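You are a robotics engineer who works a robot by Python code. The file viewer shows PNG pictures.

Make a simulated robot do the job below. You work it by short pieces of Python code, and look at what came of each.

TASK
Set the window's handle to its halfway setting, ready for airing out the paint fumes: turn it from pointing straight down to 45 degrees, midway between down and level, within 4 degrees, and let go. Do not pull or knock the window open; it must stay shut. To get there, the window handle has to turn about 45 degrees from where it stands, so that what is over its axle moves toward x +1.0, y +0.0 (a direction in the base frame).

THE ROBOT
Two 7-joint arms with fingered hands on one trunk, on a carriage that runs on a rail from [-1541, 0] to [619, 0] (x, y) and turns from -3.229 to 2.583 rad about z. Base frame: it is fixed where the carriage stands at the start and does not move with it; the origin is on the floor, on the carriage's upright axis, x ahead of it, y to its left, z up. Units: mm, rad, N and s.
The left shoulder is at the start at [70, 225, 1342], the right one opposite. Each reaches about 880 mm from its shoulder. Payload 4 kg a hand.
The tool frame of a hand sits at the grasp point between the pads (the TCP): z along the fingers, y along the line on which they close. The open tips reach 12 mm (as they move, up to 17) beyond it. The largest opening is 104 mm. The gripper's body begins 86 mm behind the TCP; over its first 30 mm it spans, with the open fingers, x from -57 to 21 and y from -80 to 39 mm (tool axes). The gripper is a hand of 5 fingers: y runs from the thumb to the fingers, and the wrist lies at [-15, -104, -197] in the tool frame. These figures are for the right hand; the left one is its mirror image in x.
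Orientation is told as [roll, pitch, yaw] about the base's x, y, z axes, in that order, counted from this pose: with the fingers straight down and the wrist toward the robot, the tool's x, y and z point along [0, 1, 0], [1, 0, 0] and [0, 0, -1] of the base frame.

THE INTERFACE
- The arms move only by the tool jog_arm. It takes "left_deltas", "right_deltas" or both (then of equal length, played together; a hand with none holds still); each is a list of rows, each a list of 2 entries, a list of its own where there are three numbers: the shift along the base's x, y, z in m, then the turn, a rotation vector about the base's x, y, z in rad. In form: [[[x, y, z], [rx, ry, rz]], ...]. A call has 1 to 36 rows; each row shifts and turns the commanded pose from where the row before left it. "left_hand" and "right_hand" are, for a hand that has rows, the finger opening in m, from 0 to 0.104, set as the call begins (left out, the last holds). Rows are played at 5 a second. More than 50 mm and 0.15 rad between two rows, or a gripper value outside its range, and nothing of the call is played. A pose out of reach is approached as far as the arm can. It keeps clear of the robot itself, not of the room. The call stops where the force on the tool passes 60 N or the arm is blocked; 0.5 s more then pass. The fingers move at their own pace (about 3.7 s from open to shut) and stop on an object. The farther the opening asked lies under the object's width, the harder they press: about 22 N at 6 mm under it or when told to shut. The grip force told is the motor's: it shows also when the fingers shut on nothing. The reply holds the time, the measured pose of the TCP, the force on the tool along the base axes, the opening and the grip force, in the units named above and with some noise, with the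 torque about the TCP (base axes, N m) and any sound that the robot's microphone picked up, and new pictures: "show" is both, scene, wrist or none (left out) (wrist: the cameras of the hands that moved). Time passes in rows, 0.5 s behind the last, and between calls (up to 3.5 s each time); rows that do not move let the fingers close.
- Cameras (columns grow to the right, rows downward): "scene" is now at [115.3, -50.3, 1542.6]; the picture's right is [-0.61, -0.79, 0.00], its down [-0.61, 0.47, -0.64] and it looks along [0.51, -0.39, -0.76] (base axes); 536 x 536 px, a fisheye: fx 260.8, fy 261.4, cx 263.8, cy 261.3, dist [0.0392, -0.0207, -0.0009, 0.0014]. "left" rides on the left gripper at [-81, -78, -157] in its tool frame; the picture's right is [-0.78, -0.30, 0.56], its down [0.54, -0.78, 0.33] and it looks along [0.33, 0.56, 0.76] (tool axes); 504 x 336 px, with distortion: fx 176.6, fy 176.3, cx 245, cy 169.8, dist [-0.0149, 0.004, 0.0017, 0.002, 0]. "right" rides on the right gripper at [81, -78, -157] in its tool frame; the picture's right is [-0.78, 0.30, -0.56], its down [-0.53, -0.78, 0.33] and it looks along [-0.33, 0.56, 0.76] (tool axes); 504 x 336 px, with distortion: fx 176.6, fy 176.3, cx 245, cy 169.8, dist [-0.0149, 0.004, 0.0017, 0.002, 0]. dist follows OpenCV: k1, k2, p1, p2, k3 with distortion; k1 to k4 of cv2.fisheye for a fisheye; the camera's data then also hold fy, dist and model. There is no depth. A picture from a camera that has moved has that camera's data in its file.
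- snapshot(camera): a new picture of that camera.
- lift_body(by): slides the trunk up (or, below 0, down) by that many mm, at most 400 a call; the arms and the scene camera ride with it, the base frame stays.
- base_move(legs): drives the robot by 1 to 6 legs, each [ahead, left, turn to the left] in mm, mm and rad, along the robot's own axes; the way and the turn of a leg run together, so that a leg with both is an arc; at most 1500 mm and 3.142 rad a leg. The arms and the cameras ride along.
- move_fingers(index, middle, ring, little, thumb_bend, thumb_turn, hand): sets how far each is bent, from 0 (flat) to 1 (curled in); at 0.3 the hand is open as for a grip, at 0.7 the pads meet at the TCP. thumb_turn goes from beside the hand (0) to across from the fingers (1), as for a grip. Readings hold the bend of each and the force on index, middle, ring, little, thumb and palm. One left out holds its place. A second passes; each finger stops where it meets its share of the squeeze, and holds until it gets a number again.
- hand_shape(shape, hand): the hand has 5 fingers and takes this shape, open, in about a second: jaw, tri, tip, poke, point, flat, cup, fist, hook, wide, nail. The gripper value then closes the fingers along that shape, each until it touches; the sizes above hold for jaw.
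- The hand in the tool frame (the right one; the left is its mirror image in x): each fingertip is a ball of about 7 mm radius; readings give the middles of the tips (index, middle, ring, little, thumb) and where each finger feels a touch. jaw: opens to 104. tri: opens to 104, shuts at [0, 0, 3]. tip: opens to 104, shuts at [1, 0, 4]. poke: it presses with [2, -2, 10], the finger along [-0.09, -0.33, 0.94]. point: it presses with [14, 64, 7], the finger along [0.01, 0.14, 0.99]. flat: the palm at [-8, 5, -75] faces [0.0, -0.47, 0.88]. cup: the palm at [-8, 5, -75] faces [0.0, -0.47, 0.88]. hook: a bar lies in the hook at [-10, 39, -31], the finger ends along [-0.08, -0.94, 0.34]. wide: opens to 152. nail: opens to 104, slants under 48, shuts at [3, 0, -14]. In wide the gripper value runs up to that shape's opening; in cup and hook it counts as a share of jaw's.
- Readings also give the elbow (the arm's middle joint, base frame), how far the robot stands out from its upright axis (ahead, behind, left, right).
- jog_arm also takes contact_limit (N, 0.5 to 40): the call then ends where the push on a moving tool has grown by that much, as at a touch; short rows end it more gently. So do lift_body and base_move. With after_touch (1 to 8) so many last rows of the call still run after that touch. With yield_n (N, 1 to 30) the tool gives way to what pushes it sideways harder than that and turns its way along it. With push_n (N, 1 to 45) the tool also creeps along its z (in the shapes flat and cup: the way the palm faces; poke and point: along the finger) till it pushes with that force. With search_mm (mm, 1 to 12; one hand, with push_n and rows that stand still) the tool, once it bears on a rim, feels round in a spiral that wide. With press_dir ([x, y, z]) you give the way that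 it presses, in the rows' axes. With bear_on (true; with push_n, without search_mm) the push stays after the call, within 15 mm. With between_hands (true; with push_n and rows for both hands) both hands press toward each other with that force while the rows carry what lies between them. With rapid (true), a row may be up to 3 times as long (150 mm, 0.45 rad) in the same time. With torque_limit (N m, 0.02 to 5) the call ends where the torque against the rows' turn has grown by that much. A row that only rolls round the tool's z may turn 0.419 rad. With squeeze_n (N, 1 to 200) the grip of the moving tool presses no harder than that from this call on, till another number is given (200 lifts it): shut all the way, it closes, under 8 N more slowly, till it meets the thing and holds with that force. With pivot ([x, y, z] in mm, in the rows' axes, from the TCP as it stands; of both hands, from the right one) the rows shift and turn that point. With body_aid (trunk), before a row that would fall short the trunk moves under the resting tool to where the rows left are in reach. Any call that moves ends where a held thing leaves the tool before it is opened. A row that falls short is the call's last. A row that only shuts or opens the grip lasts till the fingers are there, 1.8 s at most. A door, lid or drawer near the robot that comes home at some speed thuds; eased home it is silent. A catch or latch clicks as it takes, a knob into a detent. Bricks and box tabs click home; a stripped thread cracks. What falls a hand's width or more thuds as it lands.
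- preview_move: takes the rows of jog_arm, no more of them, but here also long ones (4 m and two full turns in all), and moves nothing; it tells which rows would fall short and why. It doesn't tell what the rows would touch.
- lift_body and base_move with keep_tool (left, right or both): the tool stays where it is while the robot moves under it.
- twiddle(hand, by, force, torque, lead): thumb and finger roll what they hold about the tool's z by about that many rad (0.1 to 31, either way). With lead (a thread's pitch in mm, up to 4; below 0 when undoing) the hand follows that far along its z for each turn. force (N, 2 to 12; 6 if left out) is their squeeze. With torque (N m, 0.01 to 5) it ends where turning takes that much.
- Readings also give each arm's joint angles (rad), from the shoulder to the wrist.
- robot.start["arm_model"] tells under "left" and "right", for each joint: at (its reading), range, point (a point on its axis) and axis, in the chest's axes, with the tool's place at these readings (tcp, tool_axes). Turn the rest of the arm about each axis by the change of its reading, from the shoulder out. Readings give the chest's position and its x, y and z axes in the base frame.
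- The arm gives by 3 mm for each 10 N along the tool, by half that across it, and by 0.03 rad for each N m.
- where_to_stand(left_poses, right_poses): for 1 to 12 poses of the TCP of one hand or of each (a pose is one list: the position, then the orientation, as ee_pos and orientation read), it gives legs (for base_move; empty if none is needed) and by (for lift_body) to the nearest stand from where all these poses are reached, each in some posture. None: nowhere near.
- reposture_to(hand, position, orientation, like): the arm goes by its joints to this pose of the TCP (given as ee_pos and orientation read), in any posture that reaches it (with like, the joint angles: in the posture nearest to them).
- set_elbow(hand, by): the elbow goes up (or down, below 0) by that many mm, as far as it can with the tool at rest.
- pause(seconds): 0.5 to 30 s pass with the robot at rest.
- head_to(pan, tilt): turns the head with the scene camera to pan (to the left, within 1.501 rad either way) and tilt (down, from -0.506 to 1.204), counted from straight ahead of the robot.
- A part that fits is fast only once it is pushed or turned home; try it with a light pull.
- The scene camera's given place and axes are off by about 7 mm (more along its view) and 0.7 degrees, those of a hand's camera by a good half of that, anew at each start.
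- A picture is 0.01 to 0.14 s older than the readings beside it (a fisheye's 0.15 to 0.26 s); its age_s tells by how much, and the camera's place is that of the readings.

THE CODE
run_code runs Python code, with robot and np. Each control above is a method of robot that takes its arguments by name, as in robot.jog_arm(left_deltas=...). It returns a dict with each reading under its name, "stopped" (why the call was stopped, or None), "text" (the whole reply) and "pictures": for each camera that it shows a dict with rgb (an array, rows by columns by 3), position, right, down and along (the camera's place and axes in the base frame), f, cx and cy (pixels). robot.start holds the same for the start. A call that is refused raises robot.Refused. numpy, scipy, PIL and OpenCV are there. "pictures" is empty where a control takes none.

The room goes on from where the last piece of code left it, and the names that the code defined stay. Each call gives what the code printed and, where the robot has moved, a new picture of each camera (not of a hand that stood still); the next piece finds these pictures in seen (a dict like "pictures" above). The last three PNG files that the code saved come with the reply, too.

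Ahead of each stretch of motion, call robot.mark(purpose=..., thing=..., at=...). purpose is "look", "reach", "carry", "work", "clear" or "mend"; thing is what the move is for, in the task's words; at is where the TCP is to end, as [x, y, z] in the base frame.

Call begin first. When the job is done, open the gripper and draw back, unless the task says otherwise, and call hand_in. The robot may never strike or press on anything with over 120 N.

Request:
begin()

```text
The code runs in /workdir/runs/start0.
t: 0.0
left_ee_pos: [448.7, -43.0, 1412.3]
left_orientation: [0.0, -0.001, 0.0]
left_contact_force: [-0.1, 0.6, 0.1]
left_ft_torque: [-0.03, 0.0, 0.0]
left_gripper_width: 103.7
left_finger_force: 0.0
left_shape: jaw
left_bend: [0.3, 0.3, 0.3, 0.3, 0.3, 0.97]
left_finger forces: [0.1, 0.0, 0.1, 0.0, 0.0, 0.1]
left_fingertips: [[-5.9, 58.1, 3.0], [11.3, 58.6, 4.2], [27.1, 60.7, 0.5], [43.2, 57.6, -19.7], [0.2, -59.1, 1.3]]
left_joint angles: [1.983, 0.173, -1.161, 1.728, 1.386, -1.962, 1.47]
left_elbow: [376.5, 264.7, 1484.9]
right_ee_pos: [358.9, -422.0, 981.1]
right_orientation: [-0.001, -0.001, 0.0]
right_contact_force: [-0.4, 0.7, 0.3]
right_ft_torque: [-0.01, 0.0, 0.0]
right_gripper_width: 103.6
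right_finger_force: 0.1
right_shape: jaw
right_bend: [0.3, 0.3, 0.3, 0.3, 0.3, 0.97]
right_finger forces: [0.0, 0.0, 0.1, 0.1, 0.0, 0.0]
right_fingertips: [[5.9, 58.0, 3.5], [-10.9, 58.9, 3.3], [-28.3, 58.7, -0.3], [-42.9, 56.7, -18.7], [-0.3, -58.8, 2.2]]
right_joint angles: [-0.504, 0.56, 0.56, 2.236, 0.778, -1.262, -0.026]
right_elbow: [-51.6, -413.0, 1087.6]
trunk travel left (down, up): [-837.0, 103.0]
robot x, y, heading: [3.1, 0.2, -0.003]
stands out: [839.0, 1761.0, 328.0, 494.0]
chest position: [-0.5, 0.1, 1341.4]
chest axes: [[1.0, 0.0, 0.0], [0.0, 1.0, 0.0], [0.0, 0.0, 1.0]]
head pan, tilt: [-0.656, 0.869]
at 0 s; pictures: scene, right, left
```

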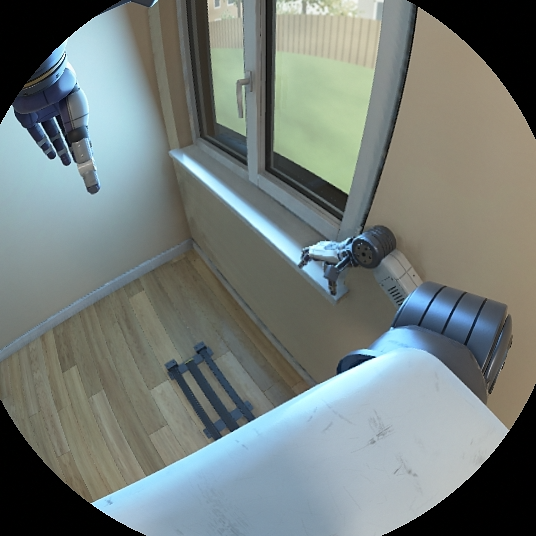

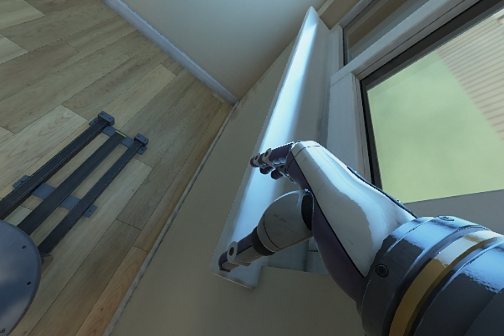

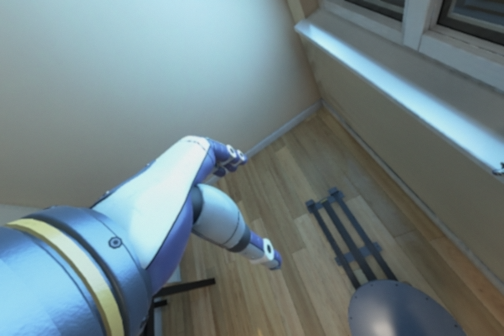

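```python
import pprint, cv2
from PIL import Image
s=robot.start
for k,v in s.items():
    if k not in('pictures','text'): print(k, v)
for c,p in s['pictures'].items():
    print(c,{k:v for k,v in p.items() if k!='rgb'})
im=s['pictures']['scene']['rgb']
Image.fromarray(im[0:260,150:410]).resize((1040,1040),Image.BICUBIC).save('a.png')
Image.fromarray(im[55:135,205:285]).resize((960,960),Image.BICUBIC).save('b.png')
```

```text
stopped None
t 0.0
left_ee_pos [448.7, -43.0, 1412.3]
left_orientation [0.0, -0.001, 0.0]
left_contact_force [-0.1, 0.6, 0.1]
left_ft_torque [-0.03, 0.0, 0.0]
left_gripper_width 103.7
left_finger_force 0.0
left_shape jaw
left_bend [0.3, 0.3, 0.3, 0.3, 0.3, 0.97]
left_finger forces [0.1, 0.0, 0.1, 0.0, 0.0, 0.1]
left_fingertips [[-5.9, 58.1, 3.0], [11.3, 58.6, 4.2], [27.1, 60.7, 0.5], [43.2, 57.6, -19.7], [0.2, -59.1, 1.3]]
left_joint angles [1.983, 0.173, -1.161, 1.728, 1.386, -1.962, 1.47]
left_elbow [376.5, 264.7, 1484.9]
right_ee_pos [358.9, -422.0, 981.1]
right_orientation [-0.001, -0.001, 0.0]
right_contact_force [-0.4, 0.7, 0.3]
right_ft_torque [-0.01, 0.0, 0.0]
right_gripper_width 103.6
right_finger_force 0.1
right_shape jaw
right_bend [0.3, 0.3, 0.3, 0.3, 0.3, 0.97]
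right_finger forces [0.0, 0.0, 0.1, 0.1, 0.0, 0.0]
right_fingertips [[5.9, 58.0, 3.5], [-10.9, 58.9, 3.3], [-28.3, 58.7, -0.3], [-42.9, 56.7, -18.7], [-0.3, -58.8, 2.2]]
right_joint angles [-0.504, 0.56, 0.56, 2.236, 0.778, -1.262, -0.026]
right_elbow [-51.6, -413.0, 1087.6]
trunk travel left (down, up) [-837.0, 103.0]
robot x, y, heading [3.1, 0.2, -0.003]
stands out [839.0, 1761.0, 328.0, 494.0]
chest position [-0.5, 0.1, 1341.4]
chest axes [[1.0, 0.0, 0.0], [0.0, 1.0, 0.0], [0.0, 0.0, 1.0]]
head pan, tilt [-0.656, 0.869]
arm_model {'left': {'at': [1.98217, 0.17191, -1.16152, 1.72718, 1.38492, -1.96245, 1.46992], 'range': [[-1.15192, 2.96706], [-0.40143, 2.56563], [-2.56563, 2.56563], [0.03491, 2.51327], [-2.86234, 2.86234], [-2.00713, 2.00713], [-3.00197, 3.00197]], 'point': [[70.0, 155.0, 0.0], [70.0, 225.0, 0.0], [162.1, 242.5, 40.2], [376.7, 265.1, 142.5], [378.6, 171.5, 188.6], [344.7, -28.6, 267.1], [377.8, -28.6, 223.2]], 'axis': [[0.0, -1.0, 0.0], [-0.3999, 0.0, 0.9166], [-0.903, -0.1711, -0.394], [0.4293, -0.3921, -0.8136], [0.1557, 0.9195, -0.361], [-0.795, -0.1003, -0.5982], [-0.6013, 0.0004, 0.799]], 'slides': [False, False, False, False, False, False, False], 'tcp': [449.0, -43.6, 69.8], 'tool_axes': [[0.0006, 1.0, 0.0], [1.0, -0.0006, -0.0007], [-0.0007, 0.0, -1.0]]}, 'right': {'at': [-0.50527, 0.56112, 0.56043, 2.23664, 0.77877, -1.26152, -0.02653], 'range': [[-1.15192, 2.96706], [-0.40143, 2.56563], [-2.56563, 2.56563], [0.03491, 2.51327], [-2.86234, 2.86234], [-2.00713, 2.00713], [-3.00197, 3.00197]], 'point': [[70.0, -155.0, 0.0], [70.0, -225.0, 0.0], [28.2, -279.3, -75.6], [-51.8, -414.9, -255.2], [49.3, -431.4, -235.0], [254.6, -436.9, -163.3], [287.7, -436.9, -207.2]], 'axis': [[0.0, -1.0, 0.0], [-0.8751, 0.0, 0.484], [-0.4098, -0.5321, -0.7409], [-0.247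, -0.7172, 0.6516], [0.9437, -0.0253, 0.3299], [-0.0212, -0.9996, -0.0159], [0.6018, -0.0001, -0.7986]], 'slides': [False, False, False, False, False, False, False], 'tcp': [359.0, -421.9, -360.5], 'tool_axes': [[0.0, 1.0, -0.0001], [1.0, 0.0, 0.0], [0.0, -0.0001, -1.0]]}}
scene {'position': array([ 115.3,  -50.3, 1542.6]), 'right': array([-0.6102, -0.7922,  0.    ]), 'down': array([-0.6055,  0.4664, -0.6448]), 'along': array([ 0.5108, -0.3935, -0.7643]), 'f': 260.8, 'cx': 263.8, 'cy': 261.3, 'fy': 261.4, 'dist': array([ 0.0392, -0.0207, -0.0009,  0.0014]), 'model': 'fisheye', 'age_s': 0.169}
right {'position': array([ 280.9, -341.3, 1139. ]), 'right': array([ 0.2962, -0.7763,  0.5564]), 'down': array([-0.7774, -0.5344, -0.3318]), 'along': array([ 0.5549, -0.3344, -0.7618]), 'f': 176.6, 'cx': 245.0, 'cy': 169.8, 'fy': 176.3, 'dist': array([-0.0149,  0.004 ,  0.0017,  0.002 ,  0.    ]), 'model': 'radial', 'age_s': 0.107}
left {'position': array([ 371.5, -125. , 1567.9]), 'right': array([-0.2993, -0.7754, -0.556 ]), 'down': array([-0.7765,  0.5366, -0.3304]), 'along': array([ 0.5545,  0.3329, -0.7626]), 'f': 176.6, 'cx': 245.0, 'cy': 169.8, 'fy': 176.3, 'dist': array([-0.0149,  0.004 ,  0.0017,  0.002 ,  0.    ]), 'model': 'radial', 'age_s': 0.128}
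at 0 s; pictures: a.png, b.png
```

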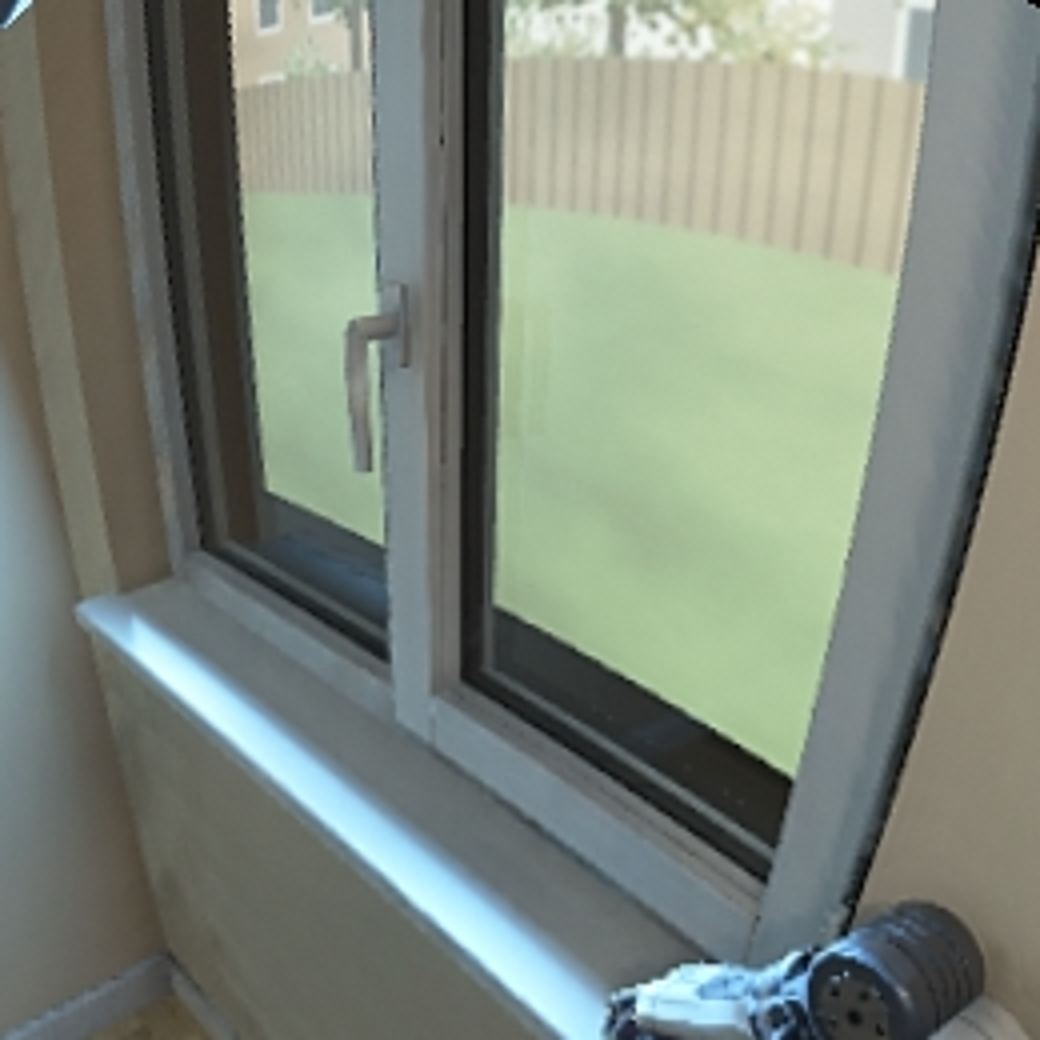

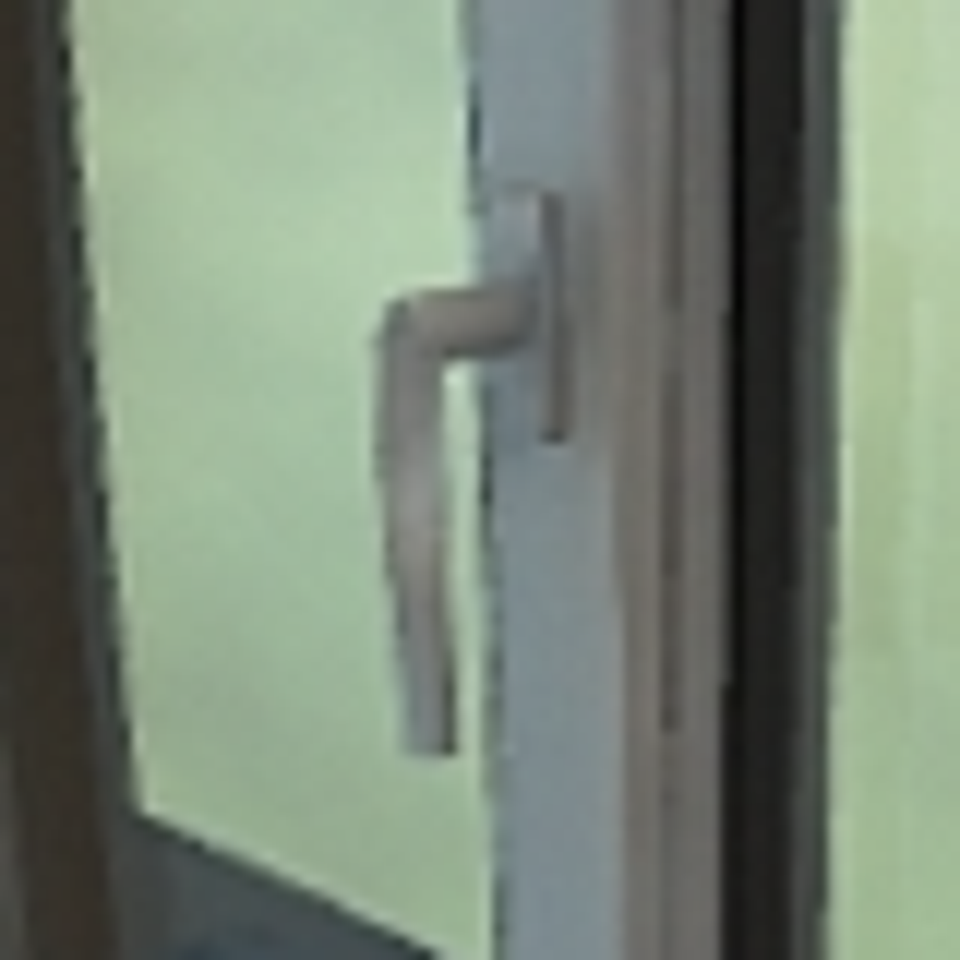

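```python
from scipy.spatial.transform import Rotation as Rot
def Kof(p): return np.array([[p['f'],0,p['cx']],[0,p['fy'],p['cy']],[0,0,1.]])
def Rof(p):
    R=np.array([p['right'],p['down'],p['along']],float).T
    u,_,vt=np.linalg.svd(R); return u@vt
def ray(p,u,v):
    pt=np.array([[[u,v]]],float)
    if p['model']=='fisheye': n=cv2.fisheye.undistortPoints(pt,Kof(p),np.array(p['dist'],float))[0,0]
    else: n=cv2.undistortPoints(pt,Kof(p),np.array(p['dist'],float))[0,0]
    d=Rof(p)@np.array([n[0],n[1],1.]); return np.array(p['position'],float),d/np.linalg.norm(d)
def proj(p,P):
    P=np.atleast_2d(np.array(P,float)); c=(P-np.array(p['position']))@Rof(p)
    k=np.array(p['dist'],float)
    if p['model']=='fisheye':
        r=np.hypot(c[:,0],c[:,1]); th=np.arctan2(r,c[:,2])
        td=th*(1+k[0]*th**2+k[1]*th**4+k[2]*th**6+k[3]*th**8)
        return np.stack([p['cx']+p['f']*td*c[:,0]/r,p['cy']+p['fy']*td*c[:,1]/r],1)
    x=c[:,0]/c[:,2];y=c[:,1]/c[:,2];r2=x*x+y*y
    g=1+k[0]*r2+k[1]*r2**2+k[4]*r2**3
    xd=x*g+2*k[2]*x*y+k[3]*(r2+2*x*x); yd=y*g+k[2]*(r2+2*y*y)+2*k[3]*x*y
    o=np.stack([p['cx']+p['f']*xd,p['cy']+p['fy']*yd],1); o[c[:,2]<=0]=-1e4
    return o
def tri(rays):
    A=np.zeros((3,3));b=np.zeros(3)
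    for o,d in rays:
        M=np.eye(3)-np.outer(d,d);A+=M;b+=M@o
    P=np.linalg.solve(A,b)
    return P,[round(float(np.linalg.norm(np.cross(P-o,d))),1) for o,d in rays]
def hit(r,ax,val):
    o,d=r; return o+d*(val-o[ax])/d[ax]
def crop(p,x0,y0,x1,y1,sc,name,step=10,gamma=1.0):
    im=p['rgb'][y0:y1,x0:x1]
    im=(255*(im/255.)**gamma).astype(np.uint8)
    im=cv2.resize(im,None,fx=sc,fy=sc,interpolation=cv2.INTER_CUBIC)
    for x in range((x0//step+1)*step,x1,step):
        X=int((x-x0+.5)*sc); cv2.line(im,(X,0),(X,8),(255,255,0),1); cv2.putText(im,str(x),(X-12,20),0,.4,(255,255,0),1)
        for y in range((y0//step+1)*step,y1,step):
            cv2.circle(im,(X,int((y-y0+.5)*sc)),1,(255,0,0),-1)
    for y in range((y0//step+1)*step,y1,step):
        Y=int((y-y0+.5)*sc); cv2.line(im,(0,Y),(8,Y),(255,255,0),1); cv2.putText(im,str(y),(10,Y+4),0,.4,(255,255,0),1)
    Image.fromarray(im).save(name); return im
np.set_printoptions(precision=3,suppress=True)
P0=s['pictures']
crop(P0['right'],200,0,440,180,5,'a.png',20,0.7)
crop(P0['left'],270,0,504,190,5,'b.png',20,0.8)
crop(P0['scene'],160,120,380,320,5,'c.png',20,0.8)
```

```text
at 0 s; pictures: a.png, b.png, c.png
```

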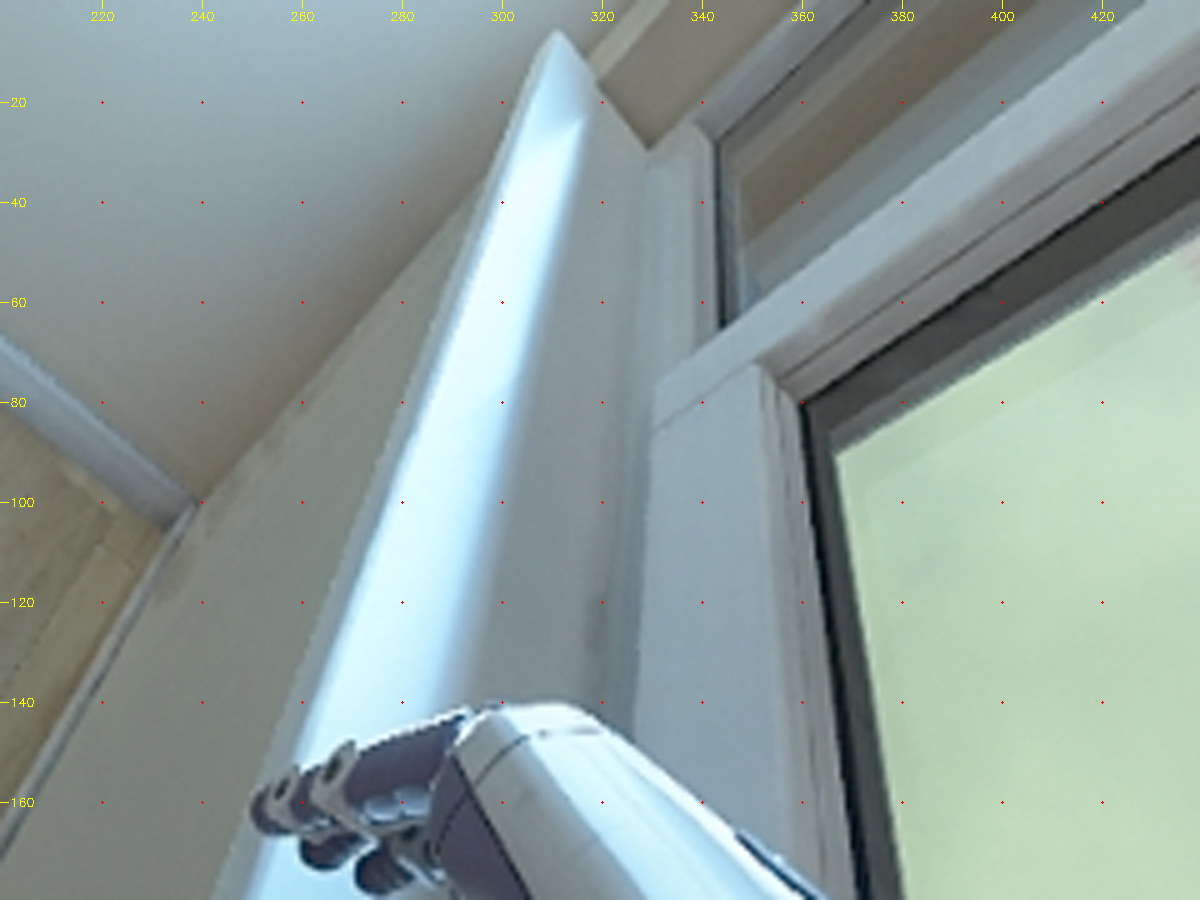

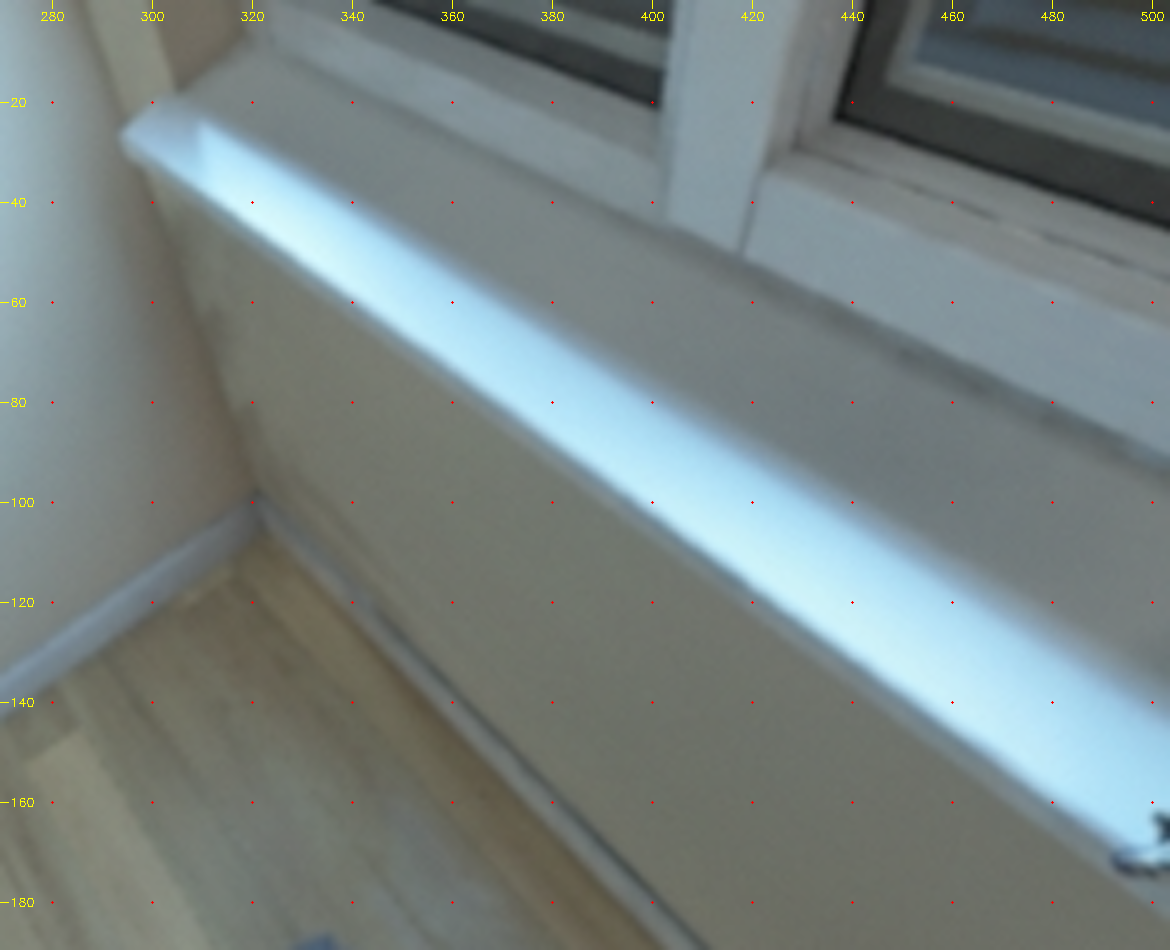

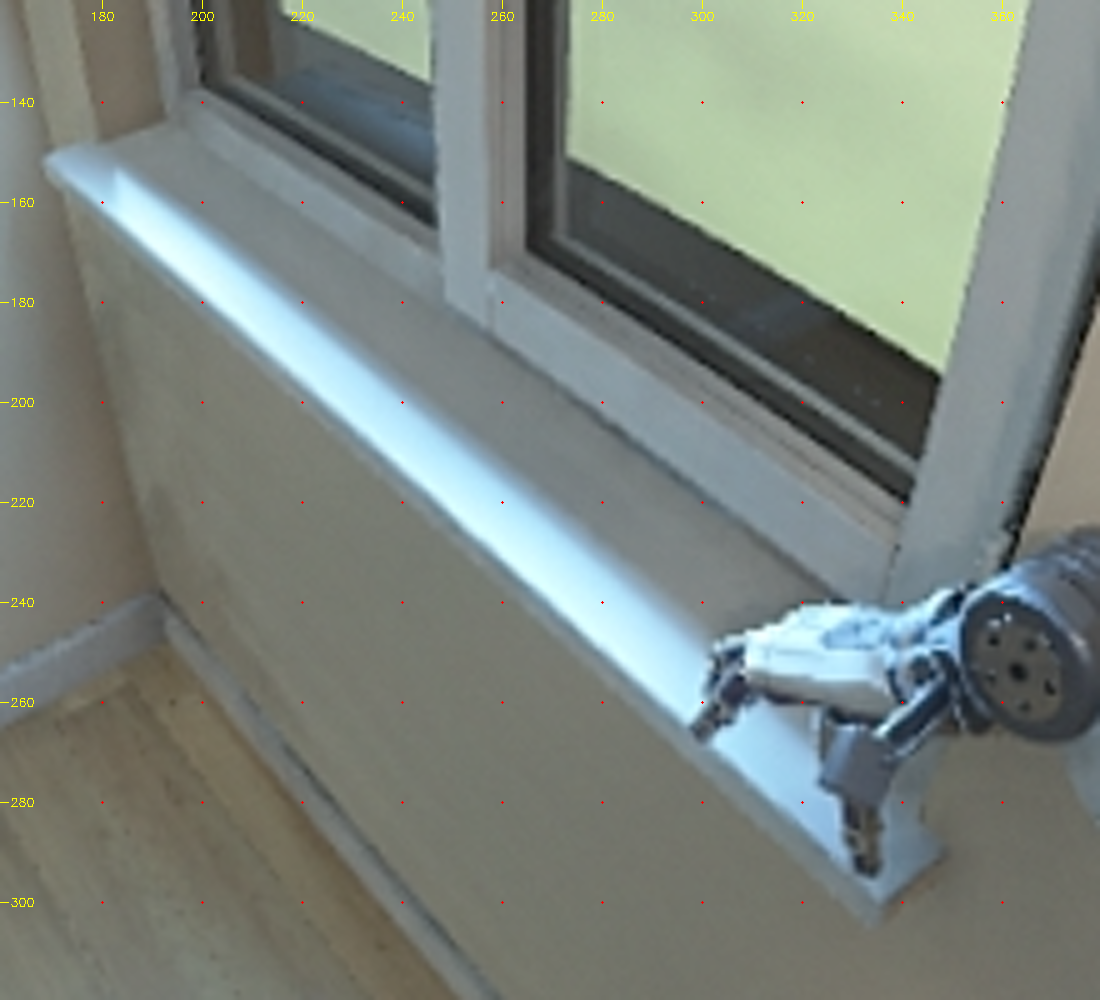

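```python
S,Rr,L=P0['scene'],P0['right'],P0['left']
pts={'sill far':[(S,169,151.5),(Rr,310.5,5.5),(L,294,26.5)],
'stile joint bottom':[(S,257.5,186),(Rr,330,85.5),(L,418,51)],
'stile joint top':[(S,258,174),(Rr,350.5,72.5),(L,421.5,34)],
'gasket corner':[(S,265,169.5),(Rr,360,80.5),(L,436.5,23.5)],
'far gasket':[(S,200,137),(Rr,342.5,28)],
'floor corner':[(S,192.5,247.5),(Rr,232.5,105.5),(L,321,107)],
'sill near':[(S,335,300.5),(Rr,217,276)]}
for k,v in pts.items(): print(k,tri([ray(*a) for a in v]))
for y in(-560,-580,-600,-620):
    print(y,'neck base',hit(ray(S,205+525/12-.5,55+318/12-.5),1,y+12),'tip',hit(ray(S,205+430/12-.5,55+755/12-.5),1,y+50),'stile',hit(ray(S,257,82),1,y),hit(ray(S,244.5,82),1,y))
```

```text
sill far (array([1464.036, -438.905,  935.222]), [8.4, 3.0, 6.0])
stile joint bottom (array([ 804.89 , -558.871,  976.874]), [6.5, 3.0, 3.8])
stile joint top (array([ 809.871, -564.99 , 1028.21 ]), [5.8, 4.2, 2.2])
gasket corner (array([ 806.184, -597.295, 1035.239]), [7.5, 4.3, 3.8])
far gasket (array([1412.737, -612.179,  983.773]), [6.5, 6.5])
floor corner (array([1591.975, -464.207,   39.904]), [8.1, 13.3, 5.4])
sill near (array([ 290.629, -446.71 ,  921.439]), [4.8, 4.8])
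-560 neck base [ 841.225 -548.    1374.589] tip [ 837.229 -510.    1256.632] stile [ 811.285 -560.    1373.923] [ 880.604 -560.    1364.039]
-580 neck base [ 870.396 -568.    1367.838] tip [ 868.638 -530.    1244.19 ] stile [ 838.595 -580.    1367.304] [ 910.633 -580.    1357.033]
-600 neck base [ 899.567 -588.    1361.086] tip [ 900.046 -550.    1231.749] stile [ 865.904 -600.    1360.685] [ 940.663 -600.    1350.026]
-620 neck base [ 928.739 -608.    1354.335] tip [ 931.455 -570.    1219.307] stile [ 893.214 -620.    1354.067] [ 970.692 -620.    1343.02 ]
at 0 s; pictures: none, as the robot has not moved
```

```python
from scipy.optimize import least_squares
R0=np.array([[0,1,0],[1,0,0],[0,0,-1.]]).T
def Rtool(rpy): return Rot.from_euler('xyz',rpy).as_matrix()@R0
def rpy_of(R): return Rot.from_matrix(R@R0.T).as_euler('xyz')
AM=s['arm_model']
def fk(side,q):
    m=AM[side];R=np.eye(3);t=np.zeros(3);pts=[]
    for i in range(7):
        p=np.array(m['point'][i]);a=np.array(m['axis'][i]);a=a/np.linalg.norm(a)
        pts.append(R@p+t)
        Ri=Rot.from_rotvec(a*(q[i]-m['at'][i])).as_matrix()
        t=t+R@(p-Ri@p);R=R@Ri
    return R@np.array(m['tcp'])+t,R@np.array(m['tool_axes']).T,np.array(pts)
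def ik(side,P,R,q0):
    rg=np.array(AM[side]['range'])
    def f(q):
        p,r,_=fk(side,q)
        return np.r_[p-P,300*Rot.from_matrix(r@R.T).as_rotvec(),2*(q-q0)]
    o=least_squares(f,np.clip(q0,rg[:,0]+1e-3,rg[:,1]-1e-3),bounds=(rg[:,0],rg[:,1]))
    return o.x,np.linalg.norm(o.fun[:6])
A=np.array([841,-510,1375.])
Rg=Rtool([-np.pi/2,0,0])
def pose(a,r=65,back=0):
    Q=Rot.from_rotvec([0,a,0]).as_matrix()
    return A+Q@np.array([0,back,-r]),Q@Rg
poses=[pose(0,back=110),pose(0),pose(np.pi/8),pose(np.pi/4),pose(np.pi/4,back=130)]
print(robot.where_to_stand(left_poses=[list(p)+list(rpy_of(R)) for p,R in poses]))
for d in(350,400,450,500):
    q=np.array(AM['left']['at']);print(d)
    for p,R in poses:
        q,e=ik('left',p-np.array([d,0,1341.4]),R,q);pp=fk('left',q)[2];print(q,round(e,1),pp[3],pp[5])
print('wall at sill end',hit(ray(S,348.5,289.5),2,922))
for uv in[(192.5,247.5),(220,282),(250,318),(290,364)]: print(hit(ray(S,*uv),2,0))
```

```text
{'stopped': None, 'text': 'legs: [[150.0, 0.0, 0.0], [0.0, 0.0, -1.047]]\nby: 0.0', 'legs': [[150.0, 0.0, 0.0], [0.0, 0.0, -1.047]], 'by': 0.0, 'pictures': {}}
350
[ 0.884 -0.401 -1.049  1.383 -0.09  -0.65   2.222] 0.1 [ 313.159   76.222 -186.328] [ 386.578 -202.729  -46.299]
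[ 1.384 -0.401 -1.508  1.169 -0.094 -0.583  3.002] 64.0 [370.083  73.814 -55.427] [ 393.557 -245.673  -41.685]
[ 1.48  -0.401 -1.486  1.224  0.383 -0.659  3.002] 63.8 [374.068  73.844 -25.955] [ 379.424 -245.813   -1.429]
[ 1.619 -0.401 -1.469  1.203  0.91  -0.67   3.002] 65.5 [374.72   73.873  16.892] [ 383.244 -245.236   47.   ]
[ 1.405 -0.255 -1.277  1.533  0.673 -0.994  3.002] 0.0 [390.708 120.85  -47.733] [ 360.613 -182.763   50.876]
400
[ 0.939 -0.356 -1.208  1.52  -0.179 -0.79   2.455] 0.1 [ 326.175   89.156 -178.605] [ 336.573 -202.736  -46.305]
[ 1.359 -0.401 -1.52   1.291 -0.118 -0.69   3.002] 63.6 [368.565  73.802 -63.065] [ 353.461 -245.936  -44.315]
[ 1.427 -0.401 -1.459  1.348  0.323 -0.765  3.002] 67.9 [372.357  73.891 -41.533] [ 341.321 -242.853   -2.53 ]
[ 1.549 -0.401 -1.404  1.314  0.824 -0.771  3.002] 73.6 [375.248  74.032  -3.35 ] [ 351.652 -241.633   47.726]
[ 1.278 -0.32  -1.216  1.656  0.539 -1.17   3.002] 0.0 [375.38  100.419 -84.861] [ 310.612 -182.762   50.875]
450
[ 1.032 -0.341 -1.36   1.632 -0.224 -0.946  2.659] 0.1 [ 341.605   92.966 -157.406] [ 286.57  -202.741  -46.315]
[ 1.334 -0.401 -1.537  1.409 -0.141 -0.79   3.002] 68.7 [366.794  73.79  -70.907] [ 314.48  -241.696  -47.574]
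[ 1.371 -0.401 -1.448  1.468  0.266 -0.86   3.002] 77.2 [369.611  73.915 -58.185] [ 304.745 -235.683   -5.713]
[ 1.469 -0.401 -1.36   1.431  0.739 -0.863  3.002] 87.4 [374.152  74.183 -26.925] [ 320.448 -233.725   44.62 ]
[ 1.165 -0.399 -1.202  1.755  0.42  -1.322  3.002] 0.0 [ 354.075   75.804 -114.109] [ 260.61  -182.761   50.873]
500
[ 1.128 -0.367 -1.484  1.719 -0.236 -1.108  2.813] 0.1 [ 351.039   84.46  -131.317] [ 236.571 -202.743  -46.325]
[ 1.305 -0.401 -1.558  1.519 -0.17  -0.877  3.002] 78.8 [364.532  73.781 -79.766] [ 278.042 -233.736  -52.115]
[ 1.31  -0.401 -1.452  1.58   0.208 -0.938  3.002] 90.8 [365.52   73.907 -76.274] [ 270.511 -225.438  -11.643]
[ 1.38  -0.401 -1.338  1.548  0.654 -0.939  3.002] 105.1 [370.682  74.269 -53.38 ] [ 290.191 -222.646   37.026]
[ 1.096 -0.401 -1.232  1.87   0.371 -1.379  3.002] 21.6 [ 344.875   74.817 -133.67 ] [ 228.456 -166.527   42.428]
wall at sill end [ 291.74  -501.395  922.   ]
[1625.806 -466.923    0.   ]
[1185.261 -469.581    0.   ]
[ 813.669 -472.881    0.   ]
[ 408.797 -476.007    0.   ]
at 0 s; pictures: scene
```

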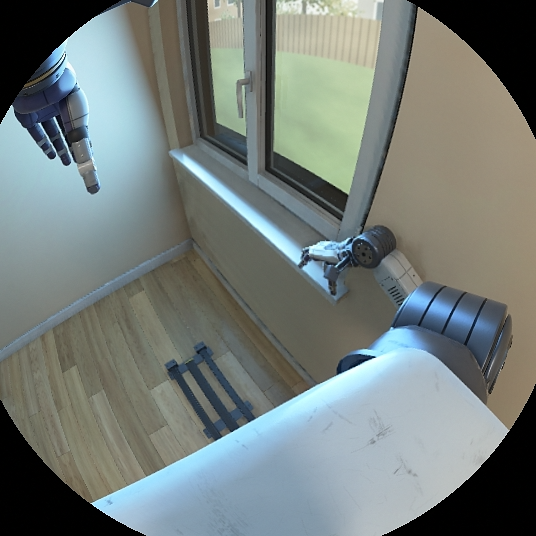

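```python
print(robot.where_to_stand(right_poses=[list(p)+list(rpy_of(R)) for p,R in poses])['text'])
def interp(p0,Ra,p1,Rb,n):
    rv=Rot.from_matrix(Rb@Ra.T).as_rotvec()
    return [(p0+(p1-p0)*t,Rot.from_rotvec(rv*t).as_matrix()@Ra) for t in np.linspace(0,1,n+1)[1:]]
for d in(0,100,150,200,250,300):
    q=np.array(AM['right']['at']);print(d)
    off=np.array([d,0,1341.4])
    pc,Rc,_=fk('right',q);pc=pc+off
    for p,R in poses:
        miny=0
        for pi,Ri in interp(pc,Rc,p,R,12):
            q,e=ik('right',pi-off,Ri,q);pp=fk('right',q)[2]+off;miny=min(miny,pp[3][1])
        pc,Rc=p,R
        print(q,round(e,1),pp[3],pp[5],round(miny))
```

```text
legs: [[150.0, 0.0, 0.0]]
by: 0.0
0
[ 1.511  0.018 -0.959  0.127 -0.605 -1.002 -0.015] 4.9 [ 410.355 -214.914 1332.421] [ 730.723 -203.889 1325.112] -454
[ 1.512  0.182 -0.951  0.121 -0.601 -0.826 -0.014] 9.7 [ 407.459 -270.547 1333.007] [ 725.121 -313.447 1325.156] -271
[ 1.572  0.175 -0.809  0.12  -0.398 -0.923 -0.61 ] 0.5 [ 407.327 -270.095 1355.574] [ 724.838 -312.819 1368.713] -270
[ 1.634  0.172 -0.72   0.121 -0.27  -1.115 -1.097] 8.4 [ 405.671 -270.104 1377.66 ] [ 721.645 -312.599 1411.802] -270
[ 1.636 -0.023 -0.75   0.121 -0.297 -1.289 -0.987] 4.7 [ 407.964 -203.62  1378.106] [ 726.101 -183.52  1412.685] -265
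100
[ 1.185  0.427 -0.881  1.201 -0.514 -1.491 -0.32 ] 0.0 [ 467.493 -351.691 1234.296] [ 736.59  -202.804 1325.016] -459
[ 1.167  0.598 -0.825  1.163 -0.44  -1.295 -0.311] 0.0 [ 441.266 -404.439 1240.207] [ 736.599 -312.802 1325.015] -404
[ 1.224  0.627 -0.82   1.226 -0.182 -1.468 -0.742] 0.0 [ 441.672 -412.665 1257.735] [ 725.416 -312.801 1368.766] -413
[ 1.33   0.605 -0.841  1.166 -0.011 -1.666 -1.115] 0.0 [ 453.023 -406.101 1285.504] [ 731.827 -312.8   1413.467] -413
[ 1.354  0.396 -0.907  1.197 -0.082 -1.875 -1.028] 0.0 [ 484.928 -341.706 1284.622] [ 731.827 -182.801 1413.469] -402
150
[ 1.104  0.53  -0.865  1.467 -0.498 -1.622 -0.372] 0.0 [ 494.704 -383.657 1217.346] [ 736.594 -202.803 1325.015] -463
[ 1.066  0.719 -0.789  1.433 -0.4   -1.418 -0.348] 0.0 [ 458.865 -438.394 1225.51 ] [ 736.599 -312.802 1325.015] -438
[ 1.137  0.747 -0.791  1.484 -0.142 -1.594 -0.745] 0.0 [ 461.002 -445.721 1245.36 ] [ 725.416 -312.801 1368.766] -446
[ 1.252  0.73  -0.817  1.433  0.036 -1.799 -1.1  ] 0.0 [ 474.174 -440.862 1271.952] [ 731.827 -312.8   1413.467] -446
[ 1.201  0.419 -0.722  1.46  -0.244 -2.007 -1.159] 0.0 [ 520.133 -351.161 1241.265] [ 731.843 -182.814 1413.455] -436
200
[ 1.034  0.619 -0.85   1.694 -0.488 -1.74  -0.41 ] 0.0 [ 522.341 -409.955 1206.717] [ 736.595 -202.803 1325.014] -467
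[ 0.973  0.83  -0.751  1.661 -0.365 -1.524 -0.362] 0.0 [ 476.201 -466.794 1218.76 ] [ 736.599 -312.802 1325.015] -467
[ 1.056  0.858 -0.752  1.706 -0.103 -1.7   -0.737] 0.0 [ 479.77  -473.235 1239.42 ] [ 725.416 -312.802 1368.766] -473
[ 1.181  0.841 -0.779  1.658  0.083 -1.909 -1.081] 0.0 [ 494.837 -468.979 1264.285] [ 731.827 -312.8   1413.468] -473
[ 1.802  0.718 -1.676  1.685  0.652 -2.007 -0.487] 0.0 [ 532.524 -433.671 1401.075] [ 731.832 -182.806 1413.476] -464
250
[ 0.973  0.699 -0.836  1.897 -0.483 -1.851 -0.439] 0.0 [ 550.581 -432.415 1200.563] [ 736.596 -202.804 1325.014] -471
[ 0.881  0.939 -0.708  1.864 -0.329 -1.618 -0.358] 0.0 [ 492.689 -491.74  1218.713] [ 736.6   -312.801 1325.015] -492
[ 0.973  0.965 -0.704  1.904 -0.058 -1.791 -0.716] 0.0 [ 497.389 -497.199 1239.104] [ 725.416 -312.802 1368.766] -497
[ 1.109  0.946 -0.729  1.859  0.137 -2.003 -1.054] 0.0 [ 514.523 -492.896 1261.298] [ 731.827 -312.8   1413.468] -497
[ 2.014  0.771 -1.915  1.886  0.848 -2.007 -0.302] 0.0 [ 555.078 -448.391 1445.601] [ 731.833 -182.805 1413.478] -505
300
[ 0.849  0.721 -0.729  2.085 -0.549 -1.921 -0.534] 0.0 [ 578.042 -439.549 1177.964] [ 736.597 -202.804 1325.012] -477
[ 0.702  0.989 -0.536  2.05  -0.342 -1.678 -0.411] 0.0 [ 509.343 -503.421 1203.237] [ 736.6   -312.801 1325.014] -503
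[ 0.806  1.018 -0.531  2.087 -0.064 -1.867 -0.757] 0.0 [ 517.053 -509.019 1224.213] [ 725.416 -312.802 1368.765] -509
[ 1.443  1.187 -1.187  2.042  0.45  -2.007 -0.765] 0.0 [ 514.362 -533.321 1330.392] [ 731.823 -312.821 1413.466] -533
[ 2.195  0.799 -2.086  2.071  0.989 -2.007 -0.155] 0.0 [ 578.338 -456.506 1479.325] [ 731.835 -182.804 1413.48 ] -532
at 0 s; pictures: scene
```

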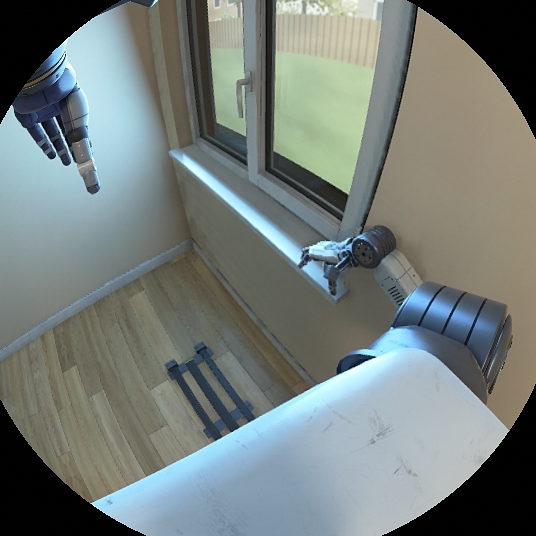

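```python
def rd(r,keys=('t','stopped','right_ee_pos','right_orientation','right_contact_force','right_ft_torque','right_gripper_width','right_finger_force','right_finger forces','right_joint angles','right_elbow','robot x, y, heading','stands out','chest position')):
    for k in keys: print(k,r.get(k))
robot.mark(purpose="reach",thing="window handle",at=[459,-422,981])
r=robot.base_move(legs=[[100,0,0]])
print(r['text'])
```

```text
t: 1.8
left_ee_pos: [547.5, -44.0, 1411.5]
left_orientation: [0.0, -0.001, 0.0]
left_contact_force: [0.3, -0.7, 0.4]
left_ft_torque: [0.01, 0.0, -0.02]
left_gripper_width: 103.7
left_finger_force: 0.1
left_shape: jaw
left_bend: [0.3, 0.3, 0.3, 0.3, 0.3, 0.97]
left_finger forces: [0.1, 0.0, 0.1, 0.0, 0.0, 0.0]
left_fingertips: [[-5.9, 58.1, 3.0], [11.3, 58.6, 4.2], [27.1, 60.7, 0.5], [43.2, 57.6, -19.7], [0.2, -59.1, 1.3]]
left_joint angles: [1.983, 0.171, -1.161, 1.726, 1.386, -1.962, 1.47]
left_elbow: [477.7, 264.7, 1484.4]
right_ee_pos: [456.7, -420.9, 981.3]
right_orientation: [-0.001, -0.001, 0.0]
right_contact_force: [-0.9, 0.2, -0.3]
right_ft_torque: [0.02, -0.05, 0.01]
right_gripper_width: 103.6
right_finger_force: 0.0
right_shape: jaw
right_bend: [0.3, 0.3, 0.3, 0.3, 0.3, 0.97]
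right_finger forces: [0.1, 0.0, 0.0, 0.1, 0.1, 0.0]
right_fingertips: [[5.9, 58.0, 3.5], [-10.9, 58.9, 3.3], [-28.3, 58.7, -0.3], [-42.9, 56.7, -18.7], [-0.3, -58.8, 2.2]]
right_joint angles: [-0.504, 0.562, 0.56, 2.236, 0.778, -1.262, -0.026]
right_elbow: [48.5, -417.3, 1085.5]
trunk travel left (down, up): [-837.0, 103.0]
robot x, y, heading: [102.0, -0.6, -0.001]
stands out: [739.0, 1861.0, 328.0, 494.0]
chest position: [99.2, -0.1, 1342.0]
chest axes: [[1.0, 0.0, 0.0012], [0.0, 1.0, 0.0], [-0.0012, 0.0, 1.0]]
head pan, tilt: [-0.656, 0.869]
at 2 s; pictures: scene, right, left
```

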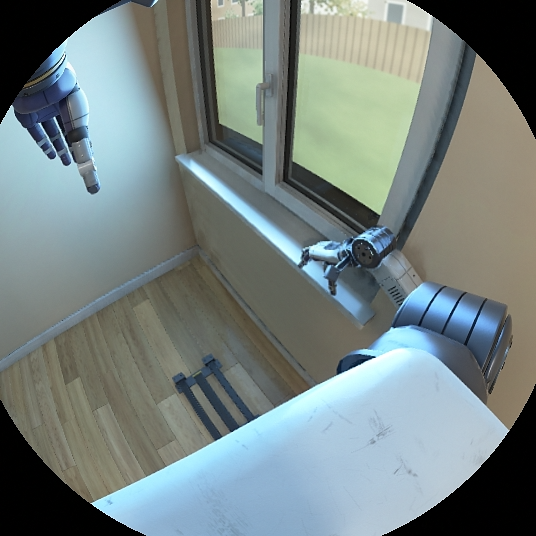

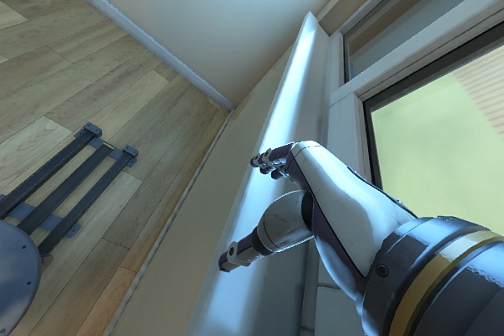

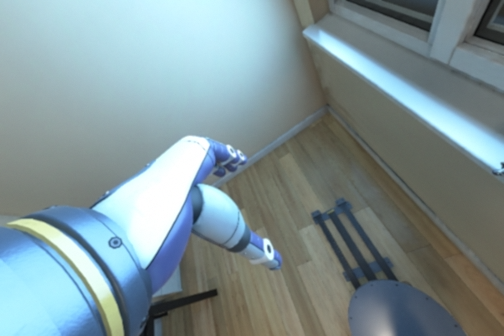

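```python
def stack(cam,n=6):
    ps=[]
    for i in range(n):
        o=robot.snapshot(camera=cam); ps.append(o['pictures'][cam])
    p=dict(ps[-1]); p['rgbf']=np.mean([q['rgb'].astype(float) for q in ps],0); p['rgb']=p['rgbf'].round().astype(np.uint8)
    for k in('position','right','down','along'): p[k]=np.mean([q[k] for q in ps],0)
    return p
S1=stack('scene')
print({k:v for k,v in S1.items() if 'rgb' not in k})
crop(S1,235,60,305,135,13,'a.png',10,0.8)
off=np.array([100,0,1342.])
pc=np.array(r['right_ee_pos']);Rc=Rtool(r['right_orientation'])
pe,Re=pose(0,r=75,back=110)
def bez(ps,t):
    ps=[np.array(p,float) for p in ps]
    while len(ps)>1: ps=[a+(b-a)*t for a,b in zip(ps,ps[1:])]
    return ps[0]
def sm(t): t=np.clip(t,0,1); return t*t*(3-2*t)
rv=Rot.from_matrix(Re@Rc.T).as_rotvec()
n=22
path=[]
for t in np.linspace(0,1,n+1)[1:]:
    u=0.5*t+0.5*sm(t)
    path.append((bez([pc,[600,-300,1030],[841,-320,1290],pe],u),Rot.from_rotvec(rv*sm((t-0.1)/0.9)).as_matrix()@Rc))
q=np.array(r['right_joint angles'])
for p,R in path:
    q,e=ik('right',p-off,R,q);pp=fk('right',q)[2]+off
    print(p.round(),q.round(2),round(e,1),pp[3].round(),pp[5].round())
def rows_of(path,p,R):
    rows=[]
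    for p1,R1 in path:
        rows.append([((p1-p)/1000).tolist(),Rot.from_matrix(R1@R.T).as_rotvec().tolist()]);p,R=p1,R1
    return rows
rows=rows_of(path,pc,Rc)
print(max(np.linalg.norm(a) for a,b in rows),max(np.linalg.norm(b) for a,b in rows))
print(robot.preview_move(right_deltas=rows))
```

```text
{'position': array([ 212.9,  -50.3, 1542.8]), 'right': array([-0.61 , -0.792, -0.001]), 'down': array([-0.605,  0.466, -0.646]), 'along': array([ 0.512, -0.394, -0.764]), 'f': 260.8, 'cx': 263.8, 'cy': 261.3, 'fy': 261.4, 'dist': array([ 0.039, -0.021, -0.001,  0.001]), 'model': 'fisheye', 'age_s': 0.168}
[ 468. -412.  985.] [-0.47  0.57  0.52  2.25  0.75 -1.29  0.01] 0.0 [  59. -416. 1083.] [ 363. -427. 1183.]
[ 482. -402.  992.] [-0.41  0.59  0.47  2.25  0.72 -1.32  0.06] 0.0 [  76. -420. 1079.] [ 378. -416. 1189.]
[ 499. -391. 1000.] [-0.33  0.6   0.4   2.25  0.68 -1.36  0.1 ] 0.0 [  99. -425. 1075.] [ 395. -404. 1197.]
[ 519. -380. 1011.] [-0.23  0.63  0.32  2.25  0.62 -1.42  0.15] 0.0 [ 127. -429. 1073.] [ 414. -387. 1209.]
[ 541. -369. 1025.] [-0.1   0.64  0.21  2.24  0.54 -1.5   0.2 ] 0.0 [ 161. -432. 1072.] [ 437. -367. 1223.]
[ 566. -359. 1042.] [ 0.04  0.65  0.09  2.22  0.46 -1.58  0.22] 0.0 [ 201. -433. 1074.] [ 461. -344. 1239.]
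[ 592. -351. 1061.] [ 0.2   0.64 -0.04  2.18  0.37 -1.66  0.23] 0.0 [ 243. -428. 1079.] [ 487. -320. 1257.]
[ 619. -344. 1083.] [ 0.36  0.62 -0.17  2.12  0.28 -1.74  0.21] 0.0 [ 286. -421. 1089.] [ 515. -295. 1274.]
[ 647. -339. 1106.] [ 0.51  0.6  -0.29  2.04  0.19 -1.8   0.17] 0.0 [ 325. -411. 1103.] [ 543. -271. 1292.]
[ 675. -336. 1130.] [ 0.64  0.56 -0.39  1.95  0.11 -1.83  0.12] 0.0 [ 360. -400. 1120.] [ 571. -248. 1307.]
[ 703. -335. 1155.] [ 0.77  0.53 -0.49  1.85  0.02 -1.85  0.06] 0.0 [ 389. -390. 1140.] [ 598. -227. 1321.]
[ 728. -336. 1180.] [ 0.87  0.5  -0.58  1.75 -0.05 -1.84  0.  ] 0.0 [ 413. -379. 1160.] [ 624. -209. 1331.]
[ 752. -339. 1203.] [ 0.96  0.48 -0.66  1.64 -0.12 -1.82 -0.05] 0.0 [ 432. -370. 1179.] [ 648. -195. 1338.]
[ 774. -343. 1224.] [ 1.04  0.45 -0.73  1.54 -0.18 -1.78 -0.1 ] 0.0 [ 446. -362. 1196.] [ 669. -184. 1342.]
[ 792. -349. 1243.] [ 1.1   0.44 -0.79  1.45 -0.23 -1.74 -0.14] 0.0 [ 456. -356. 1211.] [ 688. -178. 1343.]
[ 808. -356. 1260.] [ 1.14  0.43 -0.84  1.38 -0.28 -1.69 -0.18] 0.0 [ 463. -352. 1223.] [ 703. -175. 1341.]
[ 820. -363. 1273.] [ 1.18  0.42 -0.89  1.31 -0.33 -1.65 -0.2 ] 0.0 [ 467. -350. 1232.] [ 715. -176. 1336.]
[ 829. -371. 1284.] [ 1.2   0.42 -0.93  1.26 -0.37 -1.61 -0.22] 0.0 [ 469. -350. 1238.] [ 724. -179. 1331.]
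[ 835. -379. 1291.] [ 1.21  0.43 -0.96  1.23 -0.4  -1.57 -0.23] 0.0 [ 470. -351. 1241.] [ 731. -184. 1325.]
[ 839. -387. 1296.] [ 1.22  0.44 -0.98  1.21 -0.42 -1.55 -0.24] 0.0 [ 469. -354. 1244.] [ 734. -191. 1320.]
[ 841. -394. 1299.] [ 1.22  0.45 -0.99  1.2  -0.44 -1.53 -0.25] 0.0 [ 468. -358. 1245.] [ 736. -197. 1316.]
[ 841. -400. 1300.] [ 1.22  0.46 -0.99  1.2  -0.44 -1.52 -0.25] 0.0 [ 467. -361. 1245.] [ 737. -203. 1315.]
0.03719795675909815 0.11862872579671277
{'stopped': None, 'text': 'every row is in reach\nright fingertips at the last pose, as now bent (base frame): [[901.0, -404.0, 1294.0], [902.0, -405.0, 1311.0], [902.0, -401.0, 1328.0], [900.0, -382.0, 1343.0], [784.0, -403.0, 1300.0]]', 'every row is in reach': '', 'right fingertips at the last pose, as now bent (base frame)': [[901.0, -404.0, 1294.0], [902.0, -405.0, 1311.0], [902.0, -401.0, 1328.0], [900.0, -382.0, 1343.0], [784.0, -403.0, 1300.0]], 'pictures': {}}
at 2 s; pictures: scene, a.png
```

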